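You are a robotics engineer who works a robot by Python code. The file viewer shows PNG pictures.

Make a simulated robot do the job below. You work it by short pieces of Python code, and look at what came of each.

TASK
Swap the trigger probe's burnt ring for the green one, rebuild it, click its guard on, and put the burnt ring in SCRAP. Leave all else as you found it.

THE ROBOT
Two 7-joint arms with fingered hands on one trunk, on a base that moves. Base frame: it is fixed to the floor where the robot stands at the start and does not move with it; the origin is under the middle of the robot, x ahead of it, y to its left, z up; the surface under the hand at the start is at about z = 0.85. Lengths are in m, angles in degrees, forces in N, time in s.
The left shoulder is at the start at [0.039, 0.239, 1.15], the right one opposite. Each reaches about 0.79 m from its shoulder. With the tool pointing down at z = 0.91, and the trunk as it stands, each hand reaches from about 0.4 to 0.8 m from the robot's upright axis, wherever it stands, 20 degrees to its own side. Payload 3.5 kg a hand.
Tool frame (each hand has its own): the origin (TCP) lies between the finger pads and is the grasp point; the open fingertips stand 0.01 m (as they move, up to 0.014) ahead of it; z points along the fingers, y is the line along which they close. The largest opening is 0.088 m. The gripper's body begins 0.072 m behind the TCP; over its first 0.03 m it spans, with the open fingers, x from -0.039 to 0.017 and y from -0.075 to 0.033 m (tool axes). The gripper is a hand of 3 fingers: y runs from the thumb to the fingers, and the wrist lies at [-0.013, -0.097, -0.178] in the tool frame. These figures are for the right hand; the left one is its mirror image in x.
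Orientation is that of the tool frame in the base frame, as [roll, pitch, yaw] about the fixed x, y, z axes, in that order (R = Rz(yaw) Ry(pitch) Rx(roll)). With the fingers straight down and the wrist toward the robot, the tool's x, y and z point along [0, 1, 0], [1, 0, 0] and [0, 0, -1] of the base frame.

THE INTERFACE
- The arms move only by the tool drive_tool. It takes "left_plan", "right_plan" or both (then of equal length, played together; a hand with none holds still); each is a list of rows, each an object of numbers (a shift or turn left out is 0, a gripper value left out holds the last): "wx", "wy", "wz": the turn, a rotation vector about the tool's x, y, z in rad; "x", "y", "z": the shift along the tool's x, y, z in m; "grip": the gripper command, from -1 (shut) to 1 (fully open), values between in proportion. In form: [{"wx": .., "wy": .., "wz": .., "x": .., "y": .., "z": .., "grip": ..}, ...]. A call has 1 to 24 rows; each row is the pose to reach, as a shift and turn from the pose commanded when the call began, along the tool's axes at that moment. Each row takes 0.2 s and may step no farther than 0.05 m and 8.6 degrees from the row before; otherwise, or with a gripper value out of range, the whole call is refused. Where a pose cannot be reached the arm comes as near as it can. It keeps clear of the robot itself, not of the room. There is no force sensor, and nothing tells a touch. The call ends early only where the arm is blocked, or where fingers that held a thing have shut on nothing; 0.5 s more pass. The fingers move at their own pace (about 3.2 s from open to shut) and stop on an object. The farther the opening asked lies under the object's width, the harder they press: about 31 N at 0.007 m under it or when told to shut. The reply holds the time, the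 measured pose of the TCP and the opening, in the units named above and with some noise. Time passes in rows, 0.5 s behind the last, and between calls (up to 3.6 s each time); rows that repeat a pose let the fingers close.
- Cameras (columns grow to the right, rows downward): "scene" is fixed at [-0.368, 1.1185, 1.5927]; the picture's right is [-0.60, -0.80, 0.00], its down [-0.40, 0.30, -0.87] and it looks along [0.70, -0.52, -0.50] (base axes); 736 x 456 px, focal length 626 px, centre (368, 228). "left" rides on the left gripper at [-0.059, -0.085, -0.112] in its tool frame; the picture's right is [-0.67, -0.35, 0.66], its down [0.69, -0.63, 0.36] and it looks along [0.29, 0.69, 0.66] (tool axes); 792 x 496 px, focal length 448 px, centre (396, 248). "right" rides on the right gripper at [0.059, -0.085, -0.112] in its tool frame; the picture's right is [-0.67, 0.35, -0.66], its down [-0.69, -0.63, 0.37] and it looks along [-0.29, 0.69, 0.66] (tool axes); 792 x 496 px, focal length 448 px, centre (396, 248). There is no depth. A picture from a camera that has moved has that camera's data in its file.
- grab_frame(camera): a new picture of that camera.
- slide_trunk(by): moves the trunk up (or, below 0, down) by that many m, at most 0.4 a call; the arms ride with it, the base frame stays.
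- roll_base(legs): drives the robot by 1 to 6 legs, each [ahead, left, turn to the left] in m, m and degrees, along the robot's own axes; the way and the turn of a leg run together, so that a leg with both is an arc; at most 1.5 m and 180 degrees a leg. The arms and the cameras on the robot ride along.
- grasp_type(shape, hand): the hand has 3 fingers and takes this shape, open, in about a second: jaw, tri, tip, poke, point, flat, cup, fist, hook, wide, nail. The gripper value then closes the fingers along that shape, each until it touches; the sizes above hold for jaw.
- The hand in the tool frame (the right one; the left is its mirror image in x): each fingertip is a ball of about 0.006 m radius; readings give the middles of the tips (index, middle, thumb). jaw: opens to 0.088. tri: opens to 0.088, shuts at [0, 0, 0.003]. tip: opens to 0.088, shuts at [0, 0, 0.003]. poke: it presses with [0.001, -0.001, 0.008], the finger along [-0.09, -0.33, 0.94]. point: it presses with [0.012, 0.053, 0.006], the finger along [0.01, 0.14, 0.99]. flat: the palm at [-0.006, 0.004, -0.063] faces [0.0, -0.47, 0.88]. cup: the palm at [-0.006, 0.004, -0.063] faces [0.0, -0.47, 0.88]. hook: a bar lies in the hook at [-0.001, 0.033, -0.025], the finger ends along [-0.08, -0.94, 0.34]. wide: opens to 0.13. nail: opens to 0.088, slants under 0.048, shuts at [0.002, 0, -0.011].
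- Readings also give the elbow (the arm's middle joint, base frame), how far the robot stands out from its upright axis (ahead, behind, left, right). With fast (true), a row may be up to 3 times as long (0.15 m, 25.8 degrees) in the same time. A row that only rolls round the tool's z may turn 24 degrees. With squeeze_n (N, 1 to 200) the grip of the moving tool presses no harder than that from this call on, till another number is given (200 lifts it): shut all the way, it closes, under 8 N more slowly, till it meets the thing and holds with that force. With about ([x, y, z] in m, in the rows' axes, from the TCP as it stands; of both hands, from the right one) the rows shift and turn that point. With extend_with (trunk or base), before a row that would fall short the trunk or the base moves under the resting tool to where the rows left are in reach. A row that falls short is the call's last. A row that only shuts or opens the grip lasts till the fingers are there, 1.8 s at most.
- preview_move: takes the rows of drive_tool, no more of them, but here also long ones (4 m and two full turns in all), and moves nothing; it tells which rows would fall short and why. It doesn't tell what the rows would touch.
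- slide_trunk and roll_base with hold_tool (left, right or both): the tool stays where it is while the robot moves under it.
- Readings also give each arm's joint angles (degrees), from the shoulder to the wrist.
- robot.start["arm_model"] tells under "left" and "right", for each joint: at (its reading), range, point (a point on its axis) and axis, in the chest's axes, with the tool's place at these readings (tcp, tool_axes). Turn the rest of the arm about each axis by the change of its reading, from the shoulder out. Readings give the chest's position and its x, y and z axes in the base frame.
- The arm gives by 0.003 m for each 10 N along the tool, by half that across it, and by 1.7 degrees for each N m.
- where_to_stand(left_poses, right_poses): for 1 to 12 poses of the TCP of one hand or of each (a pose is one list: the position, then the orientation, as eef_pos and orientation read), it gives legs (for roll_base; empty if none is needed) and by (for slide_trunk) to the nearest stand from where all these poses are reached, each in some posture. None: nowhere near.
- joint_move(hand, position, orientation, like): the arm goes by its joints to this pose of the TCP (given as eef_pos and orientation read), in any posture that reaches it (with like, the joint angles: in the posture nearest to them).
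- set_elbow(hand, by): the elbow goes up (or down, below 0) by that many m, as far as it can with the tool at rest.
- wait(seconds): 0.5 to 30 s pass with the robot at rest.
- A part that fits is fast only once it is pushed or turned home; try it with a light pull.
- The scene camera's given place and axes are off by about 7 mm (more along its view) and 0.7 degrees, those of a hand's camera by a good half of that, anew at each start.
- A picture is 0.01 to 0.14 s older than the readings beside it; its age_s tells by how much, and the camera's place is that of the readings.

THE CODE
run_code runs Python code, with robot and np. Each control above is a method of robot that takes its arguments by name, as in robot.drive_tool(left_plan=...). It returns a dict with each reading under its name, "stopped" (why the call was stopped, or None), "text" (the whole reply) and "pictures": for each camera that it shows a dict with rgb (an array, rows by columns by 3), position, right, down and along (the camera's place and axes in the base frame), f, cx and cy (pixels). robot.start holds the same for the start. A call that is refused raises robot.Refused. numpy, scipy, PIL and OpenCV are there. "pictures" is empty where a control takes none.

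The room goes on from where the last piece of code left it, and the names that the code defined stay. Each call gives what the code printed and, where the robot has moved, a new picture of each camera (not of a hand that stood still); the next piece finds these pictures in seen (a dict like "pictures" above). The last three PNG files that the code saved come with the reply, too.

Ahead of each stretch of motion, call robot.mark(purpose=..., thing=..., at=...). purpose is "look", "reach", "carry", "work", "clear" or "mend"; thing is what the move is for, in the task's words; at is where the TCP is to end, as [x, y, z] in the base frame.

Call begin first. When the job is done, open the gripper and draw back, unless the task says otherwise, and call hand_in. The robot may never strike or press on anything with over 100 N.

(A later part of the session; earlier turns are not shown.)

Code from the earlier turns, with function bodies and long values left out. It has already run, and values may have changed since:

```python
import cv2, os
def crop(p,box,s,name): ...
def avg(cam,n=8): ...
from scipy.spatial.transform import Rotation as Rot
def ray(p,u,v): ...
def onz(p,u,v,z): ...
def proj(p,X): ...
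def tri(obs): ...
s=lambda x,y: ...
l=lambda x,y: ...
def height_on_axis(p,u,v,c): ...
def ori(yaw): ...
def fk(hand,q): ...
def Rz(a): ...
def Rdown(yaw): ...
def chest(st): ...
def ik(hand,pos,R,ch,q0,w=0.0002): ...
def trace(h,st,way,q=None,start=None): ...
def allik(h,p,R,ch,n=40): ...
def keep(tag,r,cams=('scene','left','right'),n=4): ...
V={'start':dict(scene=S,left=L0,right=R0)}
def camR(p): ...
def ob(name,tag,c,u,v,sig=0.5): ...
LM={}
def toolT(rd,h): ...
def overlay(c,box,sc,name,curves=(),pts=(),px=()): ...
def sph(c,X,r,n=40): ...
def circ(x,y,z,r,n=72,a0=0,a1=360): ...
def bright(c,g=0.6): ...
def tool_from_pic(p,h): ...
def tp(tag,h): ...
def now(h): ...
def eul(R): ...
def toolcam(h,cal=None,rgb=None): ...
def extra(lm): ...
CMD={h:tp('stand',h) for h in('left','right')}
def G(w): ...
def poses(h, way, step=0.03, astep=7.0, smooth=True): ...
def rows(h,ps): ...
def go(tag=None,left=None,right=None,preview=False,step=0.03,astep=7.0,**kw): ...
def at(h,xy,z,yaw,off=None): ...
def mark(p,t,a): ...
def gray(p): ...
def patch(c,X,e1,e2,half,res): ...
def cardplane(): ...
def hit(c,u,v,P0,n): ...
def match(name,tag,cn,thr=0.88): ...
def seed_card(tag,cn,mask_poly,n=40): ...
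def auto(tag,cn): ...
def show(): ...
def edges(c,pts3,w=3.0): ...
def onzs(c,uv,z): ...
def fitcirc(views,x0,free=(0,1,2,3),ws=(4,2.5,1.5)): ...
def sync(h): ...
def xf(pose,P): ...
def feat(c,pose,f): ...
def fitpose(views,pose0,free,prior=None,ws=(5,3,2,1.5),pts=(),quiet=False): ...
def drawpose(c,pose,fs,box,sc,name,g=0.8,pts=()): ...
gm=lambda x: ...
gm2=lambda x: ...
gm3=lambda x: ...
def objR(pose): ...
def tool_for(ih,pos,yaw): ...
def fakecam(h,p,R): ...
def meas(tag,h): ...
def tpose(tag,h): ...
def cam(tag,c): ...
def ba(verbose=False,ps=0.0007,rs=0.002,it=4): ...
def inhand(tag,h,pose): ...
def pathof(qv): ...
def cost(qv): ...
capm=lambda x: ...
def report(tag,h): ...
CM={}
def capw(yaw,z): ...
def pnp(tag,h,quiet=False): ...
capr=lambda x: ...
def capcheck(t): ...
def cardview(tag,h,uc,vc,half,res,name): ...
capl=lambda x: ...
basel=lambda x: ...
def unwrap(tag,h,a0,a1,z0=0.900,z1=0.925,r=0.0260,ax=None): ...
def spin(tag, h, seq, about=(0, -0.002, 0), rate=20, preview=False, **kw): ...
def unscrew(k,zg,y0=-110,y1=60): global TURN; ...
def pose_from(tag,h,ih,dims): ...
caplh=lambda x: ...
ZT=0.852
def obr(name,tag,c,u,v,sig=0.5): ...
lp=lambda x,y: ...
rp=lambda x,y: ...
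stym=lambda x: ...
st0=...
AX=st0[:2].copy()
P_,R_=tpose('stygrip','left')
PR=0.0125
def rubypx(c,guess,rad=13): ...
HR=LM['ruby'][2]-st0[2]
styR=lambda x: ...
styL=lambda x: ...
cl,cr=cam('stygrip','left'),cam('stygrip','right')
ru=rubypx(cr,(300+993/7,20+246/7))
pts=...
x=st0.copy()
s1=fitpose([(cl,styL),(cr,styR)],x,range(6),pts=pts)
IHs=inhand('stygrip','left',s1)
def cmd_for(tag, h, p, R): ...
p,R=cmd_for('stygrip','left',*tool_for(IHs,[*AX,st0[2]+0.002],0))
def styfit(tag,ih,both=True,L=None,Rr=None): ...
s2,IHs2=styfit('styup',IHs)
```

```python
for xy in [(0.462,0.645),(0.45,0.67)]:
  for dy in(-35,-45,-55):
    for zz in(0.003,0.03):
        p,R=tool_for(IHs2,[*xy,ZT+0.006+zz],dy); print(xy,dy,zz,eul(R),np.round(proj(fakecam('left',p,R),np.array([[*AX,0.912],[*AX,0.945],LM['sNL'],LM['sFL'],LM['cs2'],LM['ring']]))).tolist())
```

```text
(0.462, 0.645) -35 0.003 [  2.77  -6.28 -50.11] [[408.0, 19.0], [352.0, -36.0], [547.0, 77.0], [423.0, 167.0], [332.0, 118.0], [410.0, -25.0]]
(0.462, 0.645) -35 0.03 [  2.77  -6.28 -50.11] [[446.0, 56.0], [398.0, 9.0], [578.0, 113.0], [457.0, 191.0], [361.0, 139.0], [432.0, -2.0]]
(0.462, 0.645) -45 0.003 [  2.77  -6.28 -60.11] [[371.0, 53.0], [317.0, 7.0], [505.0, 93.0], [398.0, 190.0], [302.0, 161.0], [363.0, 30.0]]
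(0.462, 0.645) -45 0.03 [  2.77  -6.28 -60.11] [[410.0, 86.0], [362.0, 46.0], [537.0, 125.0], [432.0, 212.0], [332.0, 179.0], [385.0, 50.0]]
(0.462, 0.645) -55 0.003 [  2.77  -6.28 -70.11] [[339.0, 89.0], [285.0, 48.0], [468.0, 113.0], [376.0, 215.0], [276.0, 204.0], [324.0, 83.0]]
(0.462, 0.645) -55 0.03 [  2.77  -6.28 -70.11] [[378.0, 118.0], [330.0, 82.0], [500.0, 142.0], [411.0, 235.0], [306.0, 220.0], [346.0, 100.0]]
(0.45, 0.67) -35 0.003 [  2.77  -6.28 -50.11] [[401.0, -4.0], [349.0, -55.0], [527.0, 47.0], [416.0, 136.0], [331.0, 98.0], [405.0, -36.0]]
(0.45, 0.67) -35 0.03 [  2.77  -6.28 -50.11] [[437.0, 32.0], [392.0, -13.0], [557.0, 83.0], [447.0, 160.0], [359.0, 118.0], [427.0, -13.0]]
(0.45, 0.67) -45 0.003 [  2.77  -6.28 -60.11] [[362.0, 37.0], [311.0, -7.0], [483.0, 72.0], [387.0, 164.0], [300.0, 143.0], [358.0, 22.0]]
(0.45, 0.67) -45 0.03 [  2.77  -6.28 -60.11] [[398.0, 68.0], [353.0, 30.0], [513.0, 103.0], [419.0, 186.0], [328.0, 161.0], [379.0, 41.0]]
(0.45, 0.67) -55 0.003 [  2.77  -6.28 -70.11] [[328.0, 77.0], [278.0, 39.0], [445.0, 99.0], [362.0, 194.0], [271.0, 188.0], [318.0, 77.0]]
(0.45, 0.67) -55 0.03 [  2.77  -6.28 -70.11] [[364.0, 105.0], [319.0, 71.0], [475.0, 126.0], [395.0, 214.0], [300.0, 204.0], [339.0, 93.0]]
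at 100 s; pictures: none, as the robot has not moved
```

```python
SH=np.array([0.455,0.65])
pl,Rl=tool_for(IHs2,[*SH,ZT+0.006+0.005],-52)
p0,R0_=CMD['left']
LW=[(p0+[0,0.004,0.010],None),(p0+[-0.014,0.085,0.010],Rz(22)@Rl),(pl+[0.002,-0.012,0.055],Rz(7)@Rl),(pl+[0,0,0.012],Rl),(pl,Rl)]
DR=np.array([0.0015,-0.0008,-0.0003])
pr=at('right',AX,0.952,50,[-0.001,-0.001,0])+DR
RW=[(CMD['right'][0],None,G(0.056))]*1+[(CMD['right'][0],None,None)]*2+[(pr+[-0.004,-0.025,0.015],52,None,0.028),(pr,50,None,0.016)]
go(left=LW,right=RW,preview=True,step=0.025)
mark('reach','burnt ring',at('right',AX,0.9215,50))
r=go('prering',left=LW,right=RW,step=0.025)
pnp('prering','left'); pnp('prering','right')
s3,IHs3=styfit('prering',IHs2,both=False)
crop(V['prering']['right'],(200,310,400,470),7,'a.png')
```

```text
12 rows every row is in reach
left fingertips at the last pose, as now bent (base frame): [[0.448, 0.65, 0.889], [0.464, 0.649, 0.889], [0.45, 0.656, 0.889]]
right fingertips at the last pose, as now bent (base frame): [[0.494, 0.527, 0.948], [0.506, 0.519, 0.948], [0.462, 0.479, 0.949]]
== prering 12 rows; clock 103.8 stopped None trunk [-0.225, 0.23]
  left at [0.4515 0.6519 0.8883] [  2.65  -6.51 -67.11] err mm [-0.22 -0.05 -3.09] w 0.0 tips [[-0.0061, 0.0001, 0.0031], [0.0097, 0.0032, 0.003], [0.0021, -0.0025, 0.0014]] q [62.4, 55.6, -49.0, 67.9, 140.3, -85.3, -52.2]
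   left joints allow a turn about the tool's z of: [190.0, -160.0]
  right at [0.4792 0.5017 0.9517] [ 0.17 -0.17 50.44] err mm [-3.11  0.83  0.  ] w 0.0577 tips [[0.0048, 0.0346, 0.0047], [-0.0089, 0.0334, 0.004], [-0.0002, -0.0354, 0.0032]] q [108.2, 27.9, -95.3, 88.3, -129.1, 59.4, -126.3]
   right joints allow a turn about the tool's z of: [80.0, -30.0]
prering left true [0.4522 0.6524 0.8888] [  2.67  -6.55 -67.03] marks 1 med 0.25 true-cmd [ 0.51  0.47 -2.67]
prering right true [0.4794 0.5016 0.9515] [ 0.16 -0.13 50.43] marks 17 med 0.1 true-cmd [-2.96  0.74 -0.23]
pose [0.45813, 0.65265, 0.86057] tilt [ 4.86 -5.79] yaw -35.89 [0.01894, -0.00488, 0.01942, -0.01616, 0.01892, -0.02304, 0.02614, 0.00398] med 0.12 n 7 sd [   0.4655    0.0984    0.0557    3.8569   18.0263 2376.8744]
in hand [ 0.0042 -0.0011  0.0285] turned by [  2.1669   9.3312 -14.9845]
at 104 s; pictures: scene, right, left, b.png, a.png
```

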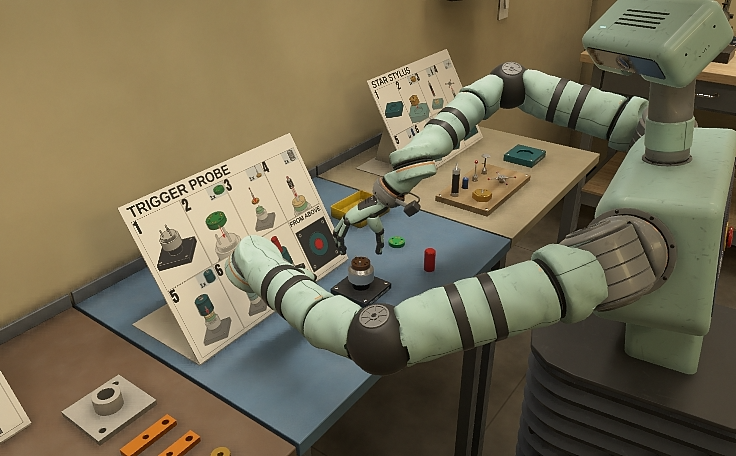

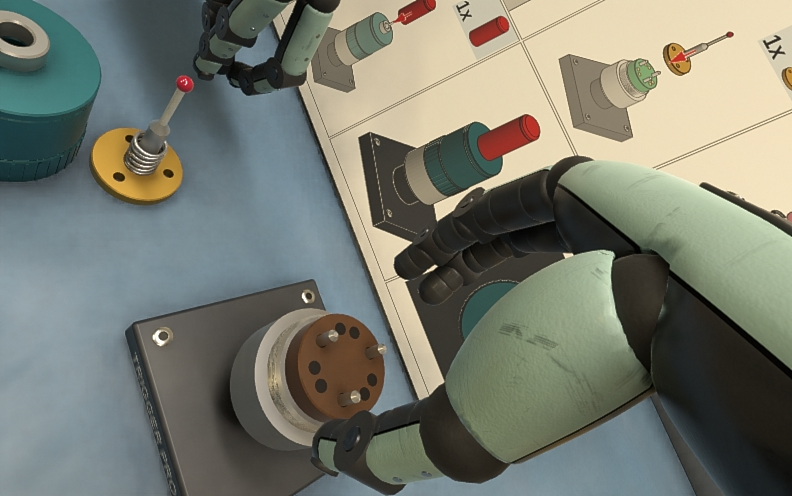

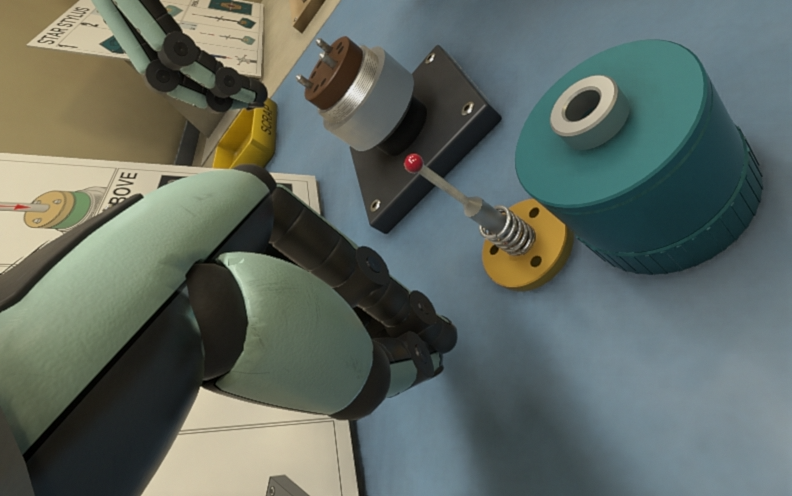

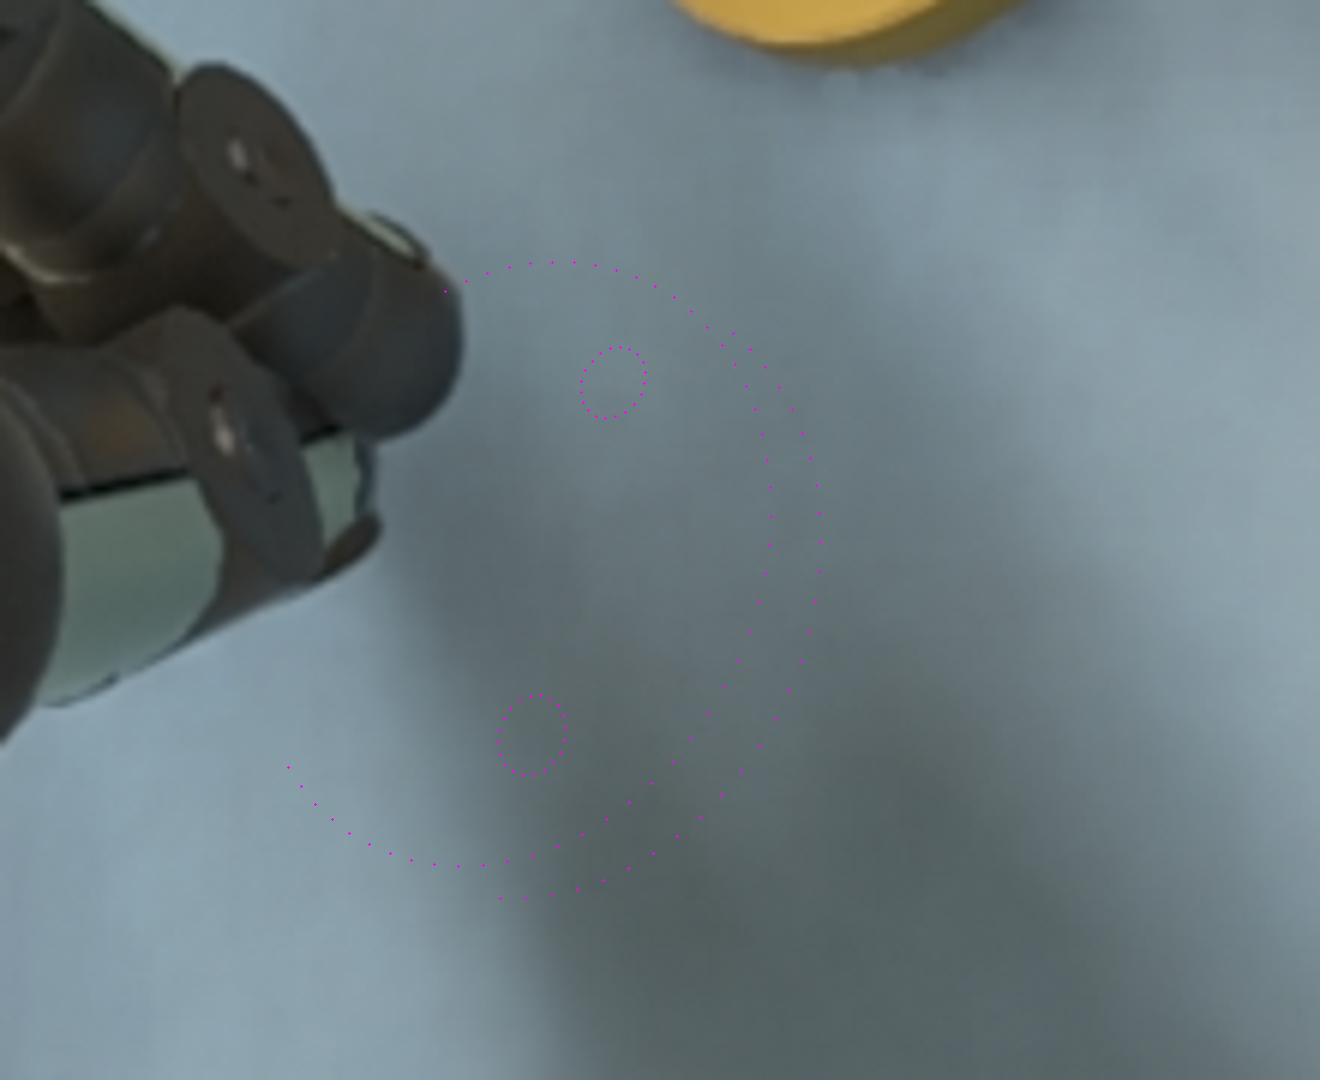

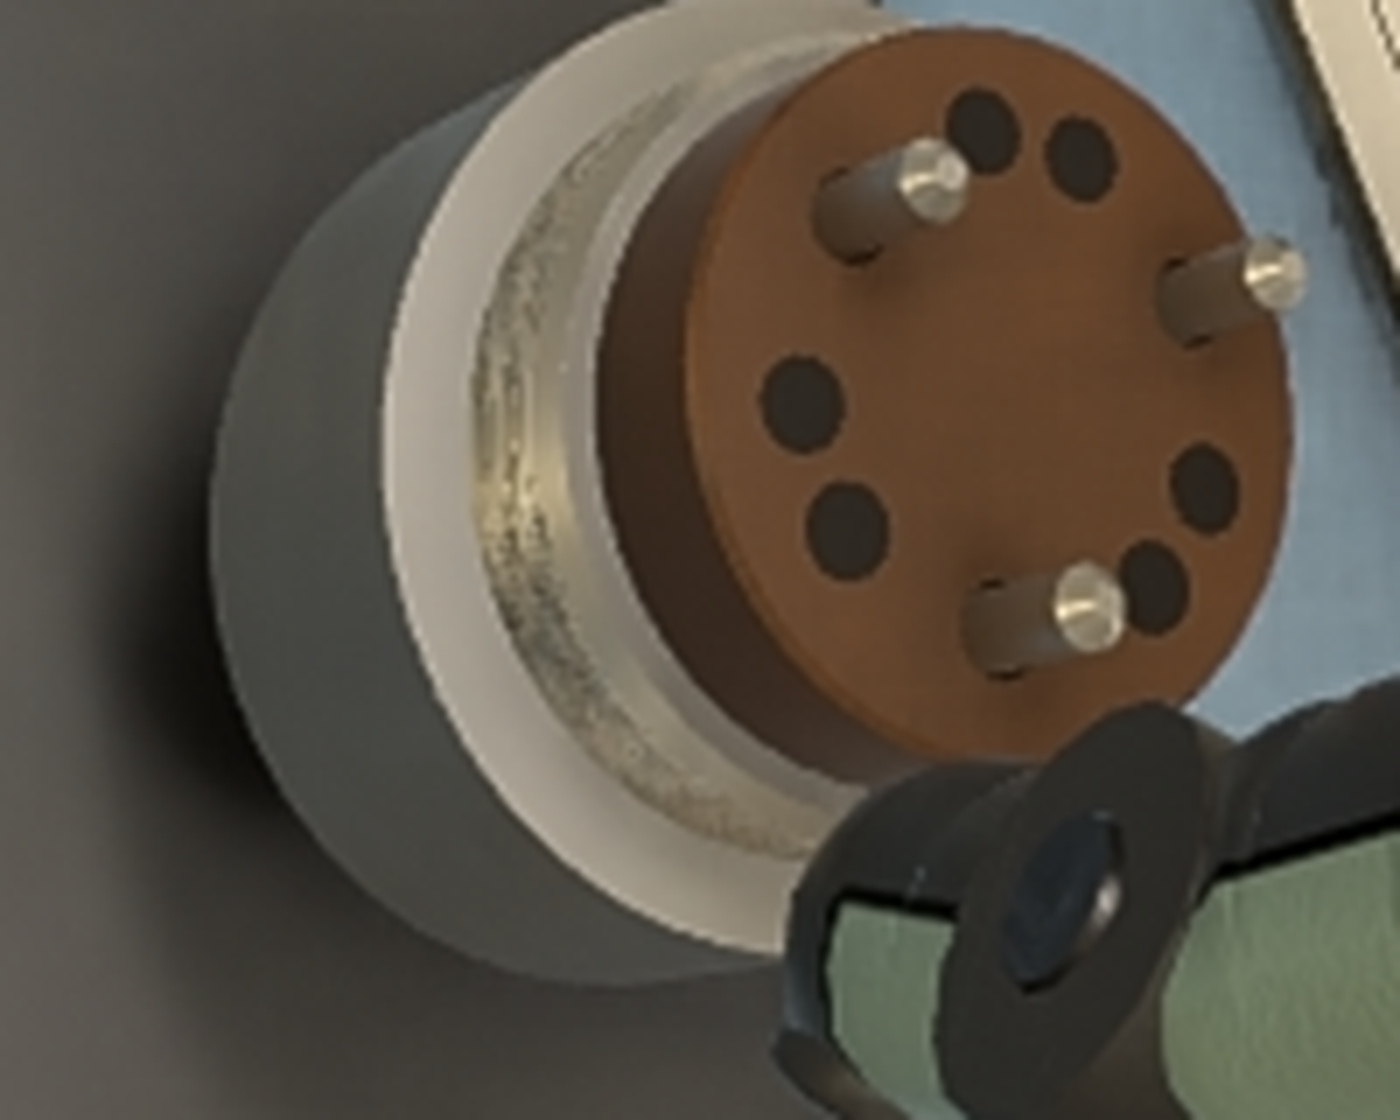

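```python
cr=cam('prering','right')
def blob(c,guess,rad=9,key=None):
    u,v=np.int32(guess); im=c['rgb'][v-rad:v+rad+1,u-rad:u+rad+1].astype(float)
    cen=im[rad-1:rad+2,rad-1:rad+2].reshape(-1,3).mean(0); d=np.linalg.norm(im-cen,axis=2); th=np.percentile(d,75)/2
    n,lab=cv2.connectedComponents((d<th).astype(np.uint8)); yy,xx=np.nonzero(lab==lab[rad,rad]); return np.array([u-rad+xx.mean()+.5,v-rad+yy.mean()+.5])
D=np.array([onz(cr,200+a/7,310+b/7,0.9222) for a,b in[(983,131),(1081,159),(1204,488),(1152,587),(847,531),(802,404)]])
dc=D.mean(0); print(dc,np.linalg.norm(D-dc,axis=1),np.degrees(np.arctan2(*(D-dc)[:,1::-1].T)))
print([onz(cr,200+a/7,310+b/7,0.9304) for a,b in[(942,180),(1284,272),(1099,606)]])
p,R=cmd_for('prering','right',at('right',AX,0.9215,50,[-0.001,-0.001,0]),Rdown(50))
r=go('ringgrip',right=[(p+[0,0,0.012],R,G(0.052)),(p,R,None,0.006),(p,None,-1)],squeeze_n=8)
pnp('ringgrip','right')
crop(V['ringgrip']['right'],(270,260,480,440),6,'a.png'); crop(V['ringgrip']['left'],(220,0,520,240),5,'b.png')
```

```text
[0.4812 0.5003 0.9222] [0.0131 0.013  0.013  0.013  0.0131 0.013 ] [  91.3589   62.6808  -28.454   -57.1284 -148.4924 -177.0653]
[array([0.472 , 0.5087, 0.9304]), array([0.4933, 0.5038, 0.9304]), array([0.4784, 0.488 , 0.9304])]
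== ringgrip 4 rows; clock 106.8 stopped None trunk [-0.225, 0.23]
  right at [0.4829 0.5024 0.9236] [ 0.18 -0.02 49.98] err mm [-0.88  1.49  1.87] w 0.0298 tips [[0.0049, 0.0198, 0.0044], [-0.0094, 0.0186, 0.0033], [-0.0004, -0.0254, 0.003]] q [105.5, 26.2, -96.7, 86.6, -131.9, 57.8, -124.1]
   right joints allow a turn about the tool's z of: [80.0, -30.0]
ringgrip right true [0.4829 0.5019 0.9234] [ 0.16  0.02 49.94] marks 12 med 0.17 true-cmd [-0.9   0.97  1.7 ]
at 107 s; pictures: scene, right, a.png, b.png
```

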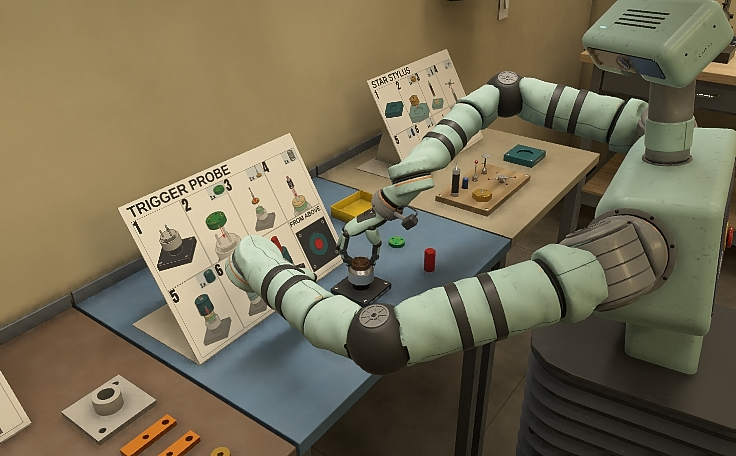

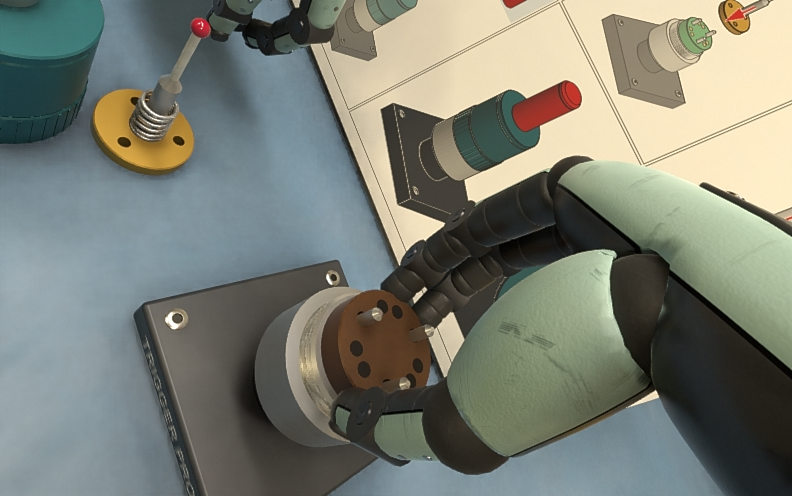

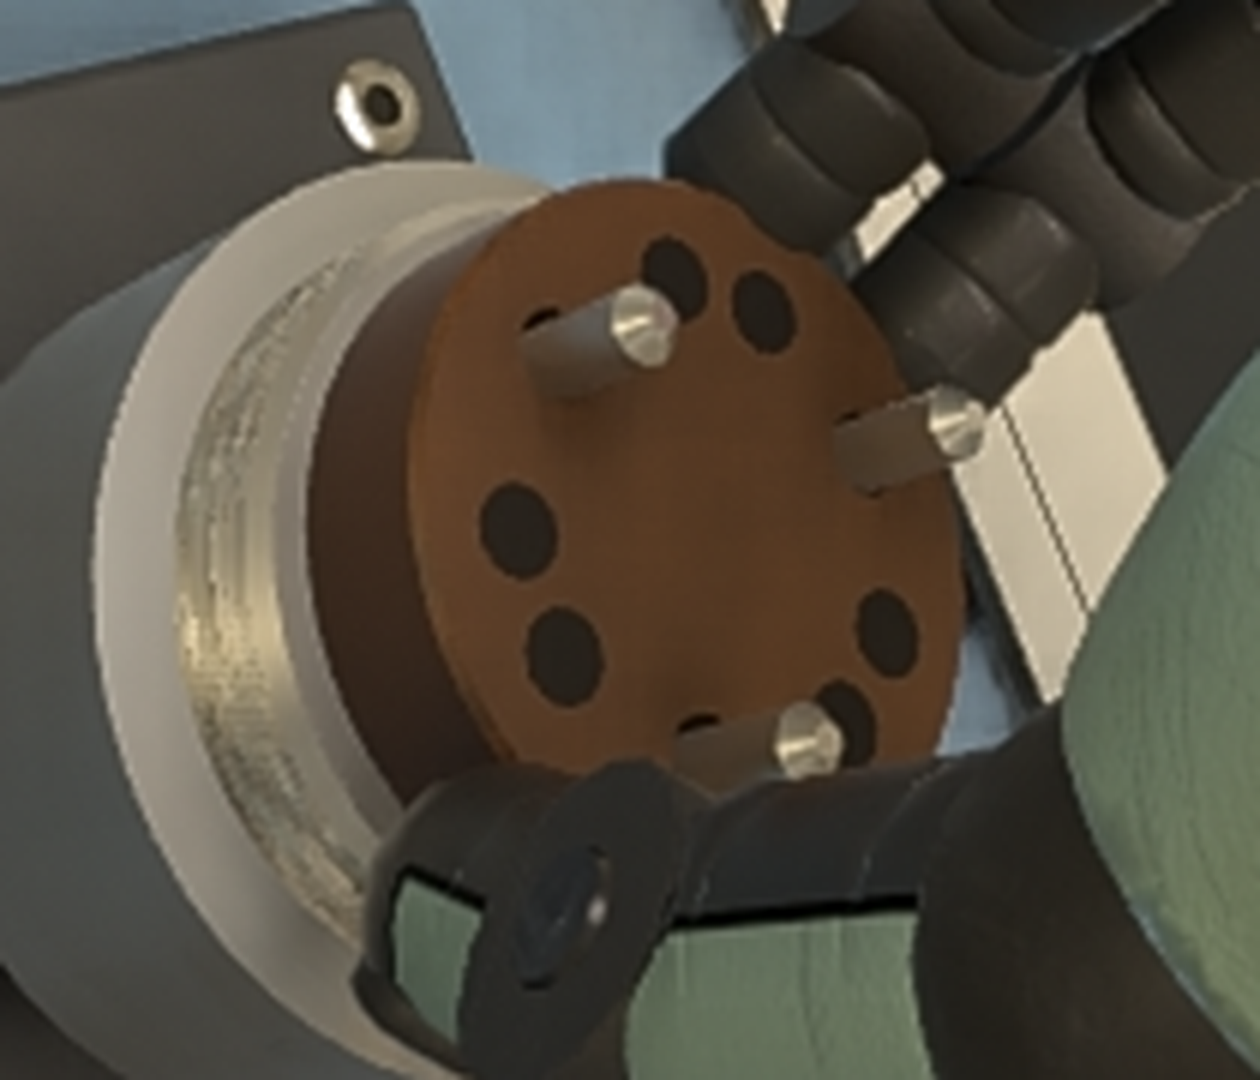

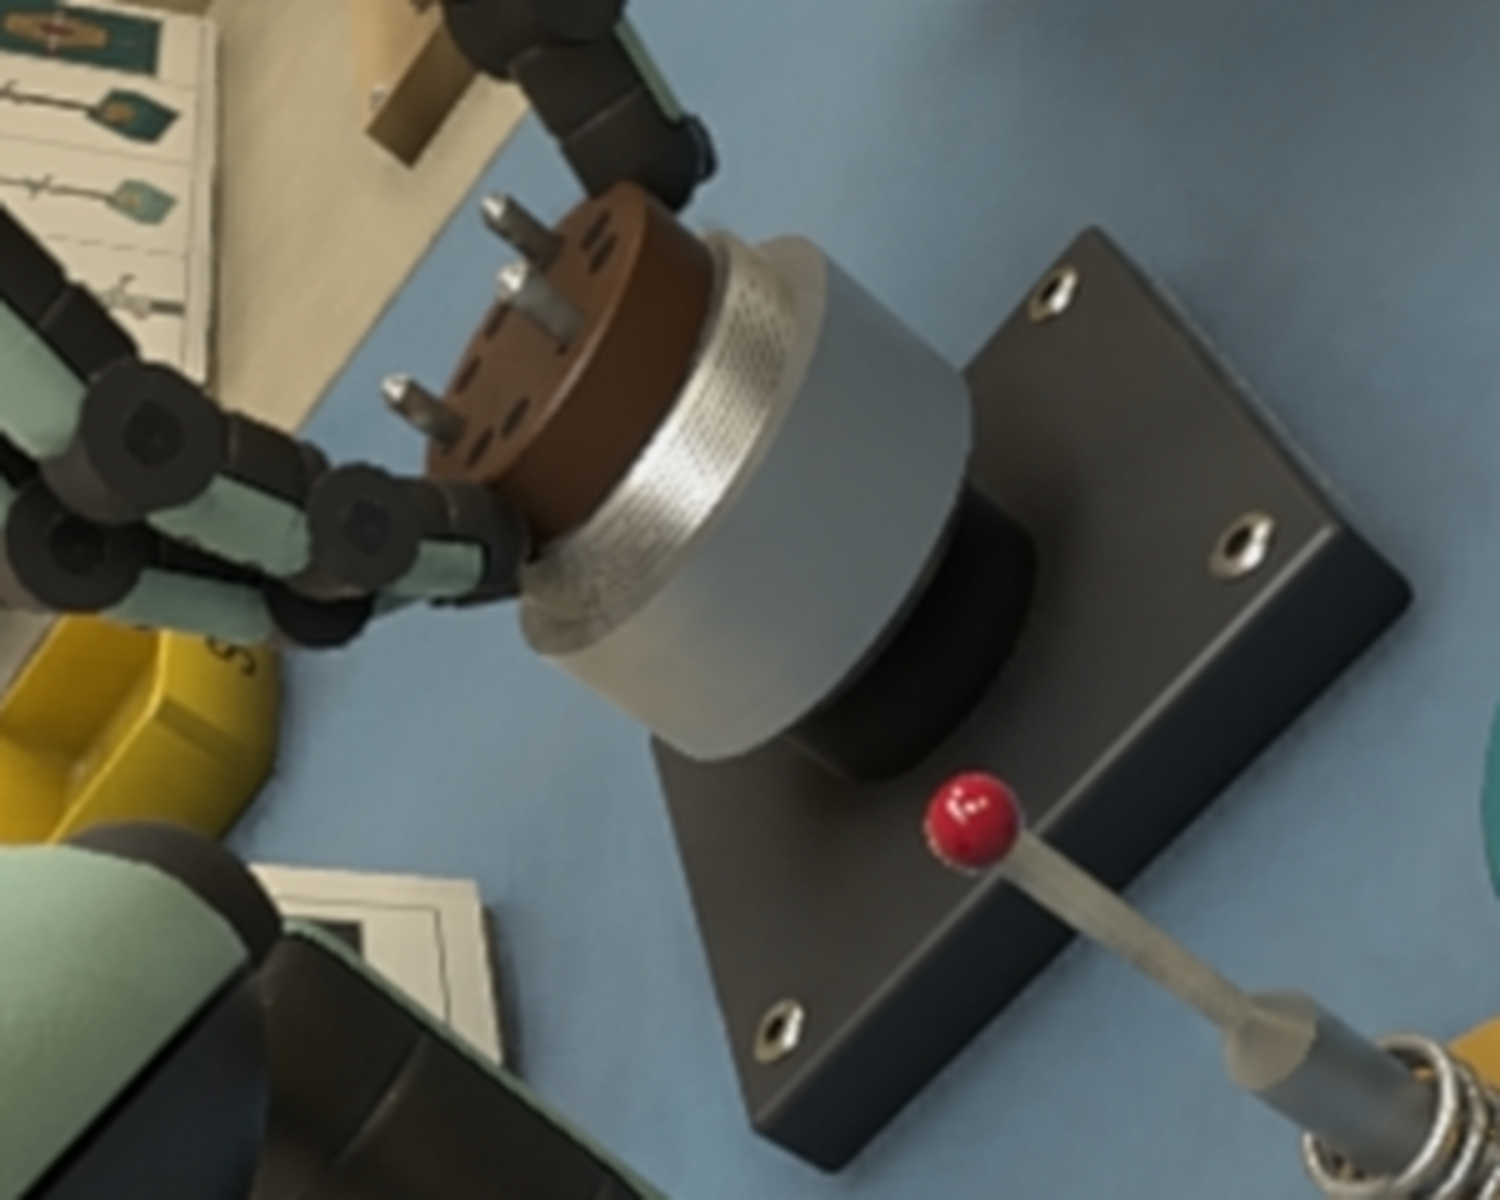

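```python
BS=np.array([0.60,0.255])
mark('carry','burnt ring',[*BS,0.863])
p=CMD['right'][0]
r=go('ringup',right=[(p+[0,0,0.026],None,None,0.0033)])
pnp('ringup','right')
crop(V['ringup']['right'],(250,260,480,460),6,'a.png'); crop(V['ringup']['left'],(220,0,520,240),5,'b.png')
```

```text
== ringup 8 rows; clock 108.9 stopped None trunk [-0.225, 0.23]
  right at [0.4821 0.5032 0.949 ] [ 0.17  0.   49.94] err mm [-1.67  2.29  1.3 ] w 0.0304 tips [[0.005, 0.0196, 0.0035], [-0.0088, 0.0179, 0.003], [-0.0004, -0.0254, 0.003]] q [108.1, 27.3, -95.7, 87.2, -128.9, 59.1, -126.2]
   right joints allow a turn about the tool's z of: [80.0, -30.0]
ringup right true [0.4821 0.5034 0.9481] [ 0.17  0.02 49.95] marks 16 med 0.16 true-cmd [-1.7   2.49  0.42]
at 109 s; pictures: scene, right, a.png, b.png
```

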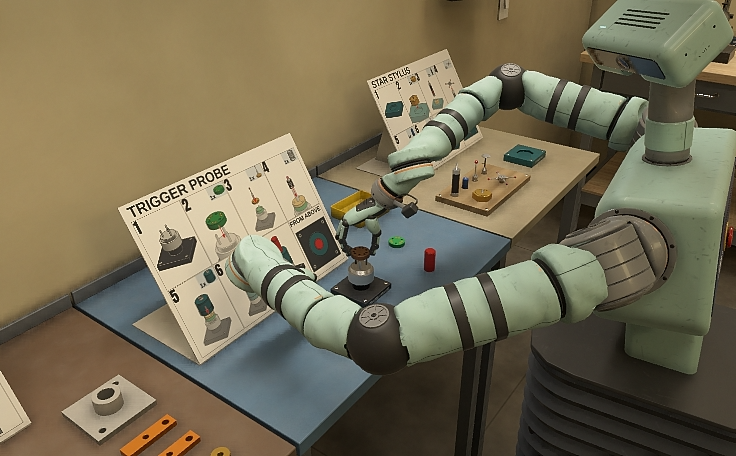

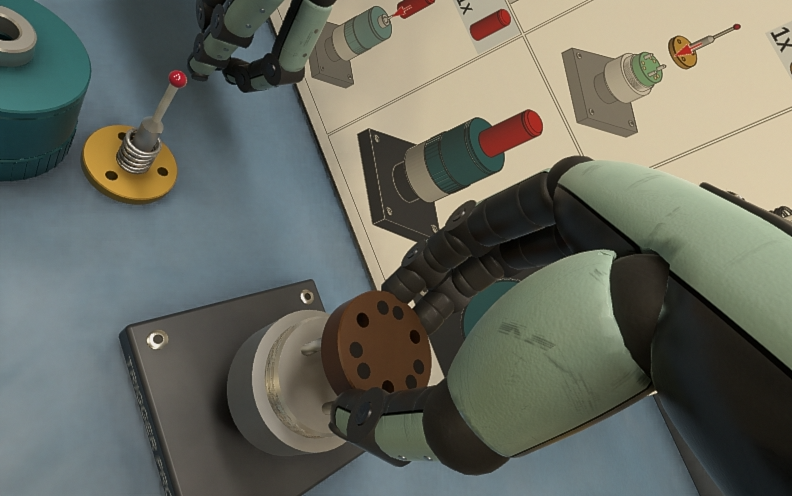

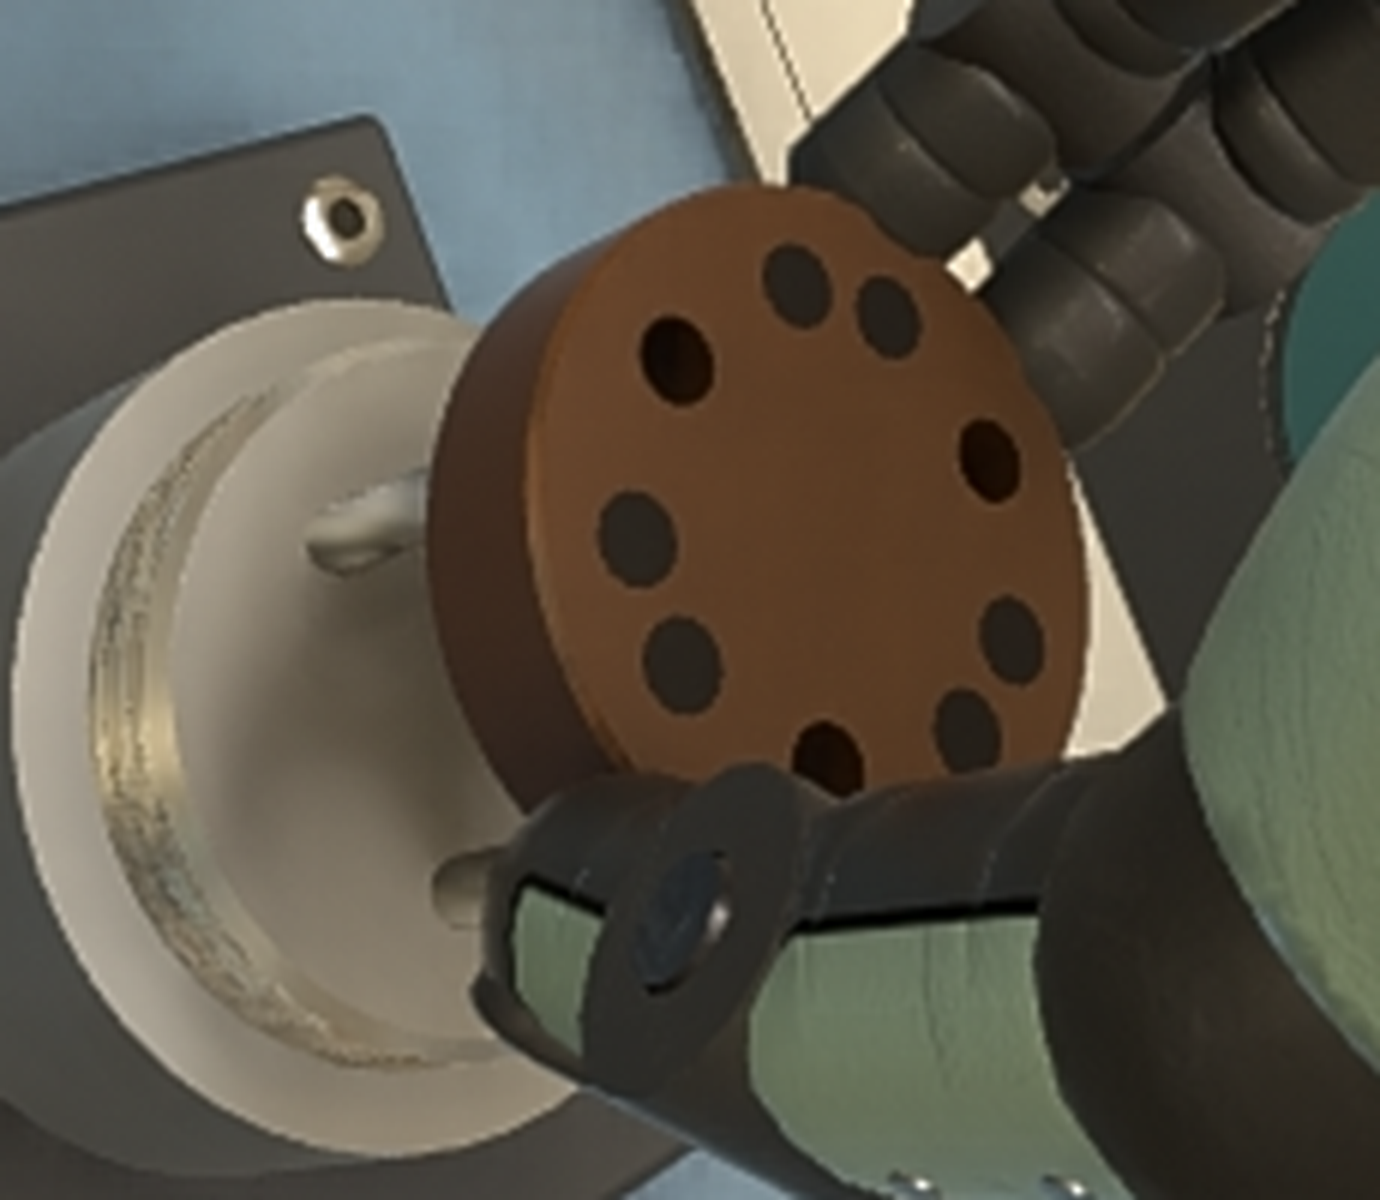

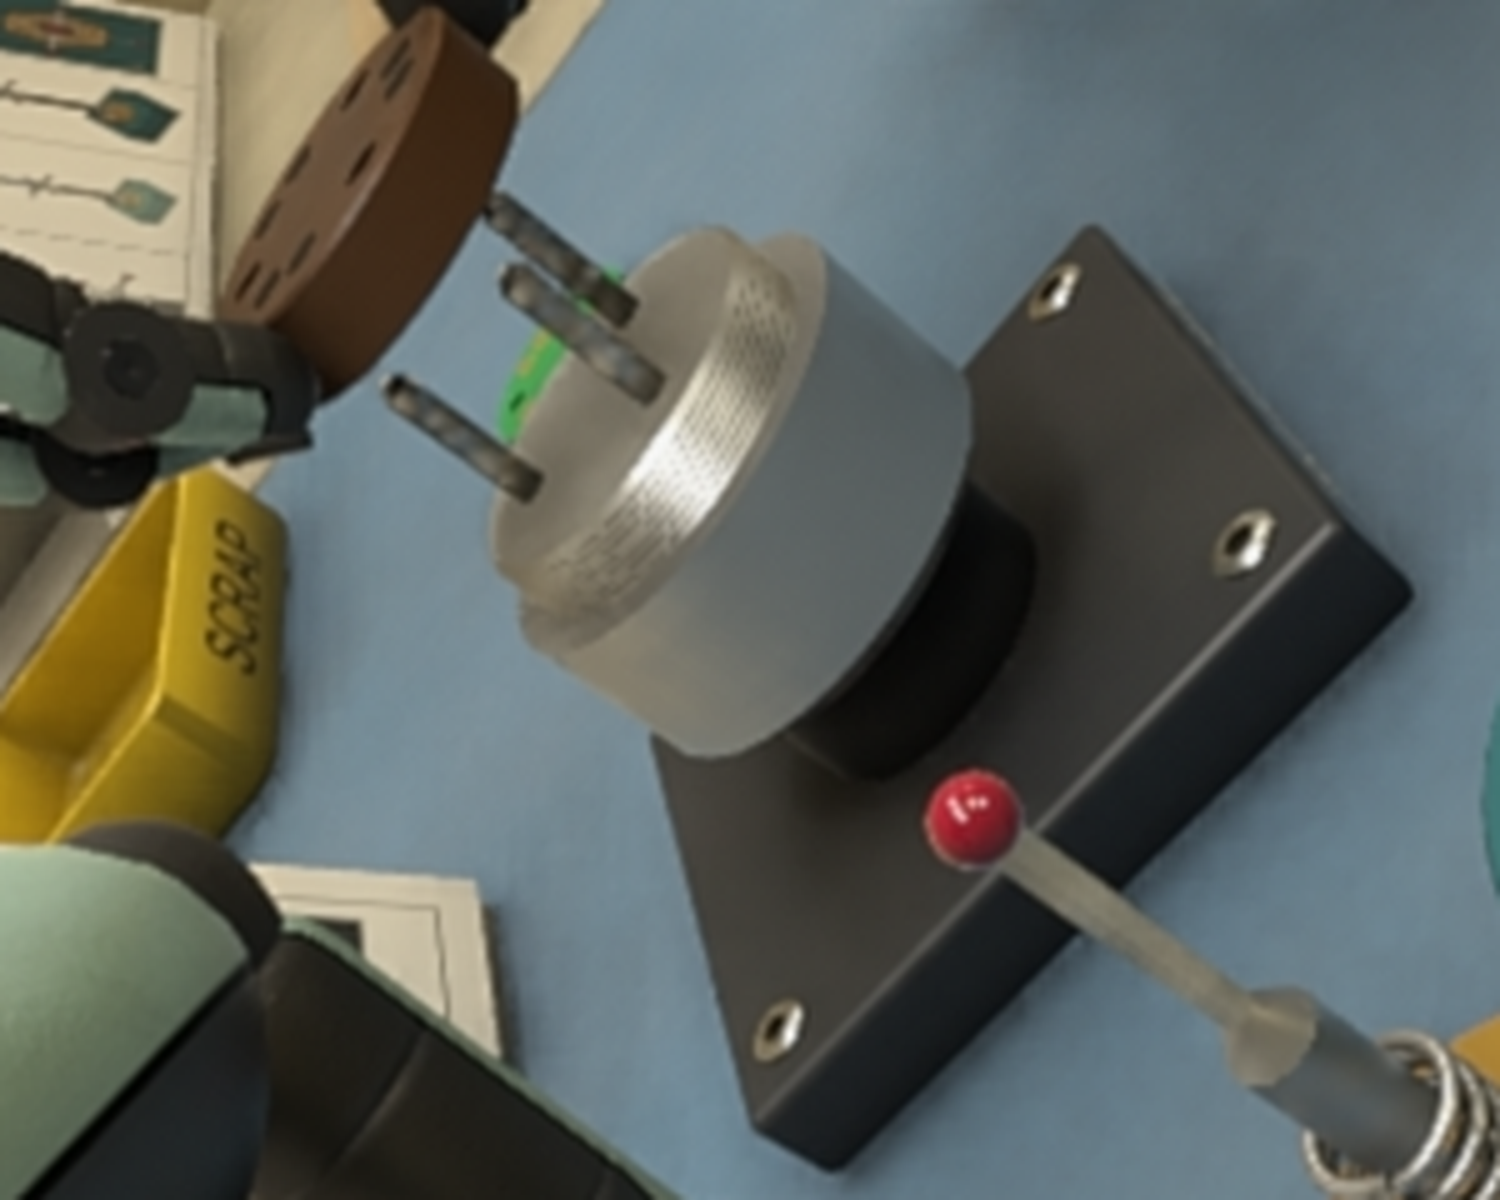

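```python
DR=np.array([0.002,-0.0015,-0.0007])
p0=CMD['right'][0]; pe=at('right',BS,0.8632,45,[0,-0.0025,0])+DR
r=go('burntdown',right=[(p0+[0.012,-0.04,0.004],49),(pe+[-0.012,0.025,0.045],45),(pe+[0,0,0.012],45),(pe,45,None,0.006),(pe,None,G(0.054))],step=0.038)
GC=np.mean([LM[n] for n in('h1','h2','h3')],0); print(GC)
pg=at('right',GC,0.8612,45,[-0.0005,-0.002,0])+DR
mark('reach','green ring',pg)
r=go('pregreen',right=[(pe+[0,0,0.02],45),(pg+[0,0,0.02],45)],step=0.025)
crop(V['burntdown']['right'],(200,60,480,440),3,'a.png'); crop(V['pregreen']['right'],(250,260,480,460),6,'b.png')
```

```text
== burntdown 13 rows; clock 113.2 stopped None trunk [-0.225, 0.23]
  right at [0.6037 0.2574 0.8606] [ 0.04 -0.08 45.12] err mm [-0.07  2.1  -1.86] w 0.0556 tips [[0.0054, 0.0329, 0.0042], [-0.0102, 0.0334, 0.0045], [0.0, -0.0338, 0.0026]] q [90.8, 63.6, -102.3, 102.4, -136.6, 38.7, -129.1]
   right joints allow a turn about the tool's z of: [180.0, -10.0]
[0.5808 0.3245 0.8609]
== pregreen 4 rows; clock 114.6 stopped None trunk [-0.225, 0.23]
  right at [0.5815 0.327  0.8824] [-0.05 -0.01 45.05] err mm [-2.39  2.17  1.86] w 0.0556 tips [[0.0054, 0.0329, 0.0042], [-0.0102, 0.0334, 0.0045], [0.0, -0.0338, 0.0026]] q [95.1, 54.3, -100.4, 100.7, -137.5, 47.0, -125.9]
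   right joints allow a turn about the tool's z of: [150.0, -20.0]
at 115 s; pictures: scene, right, a.png, b.png
```

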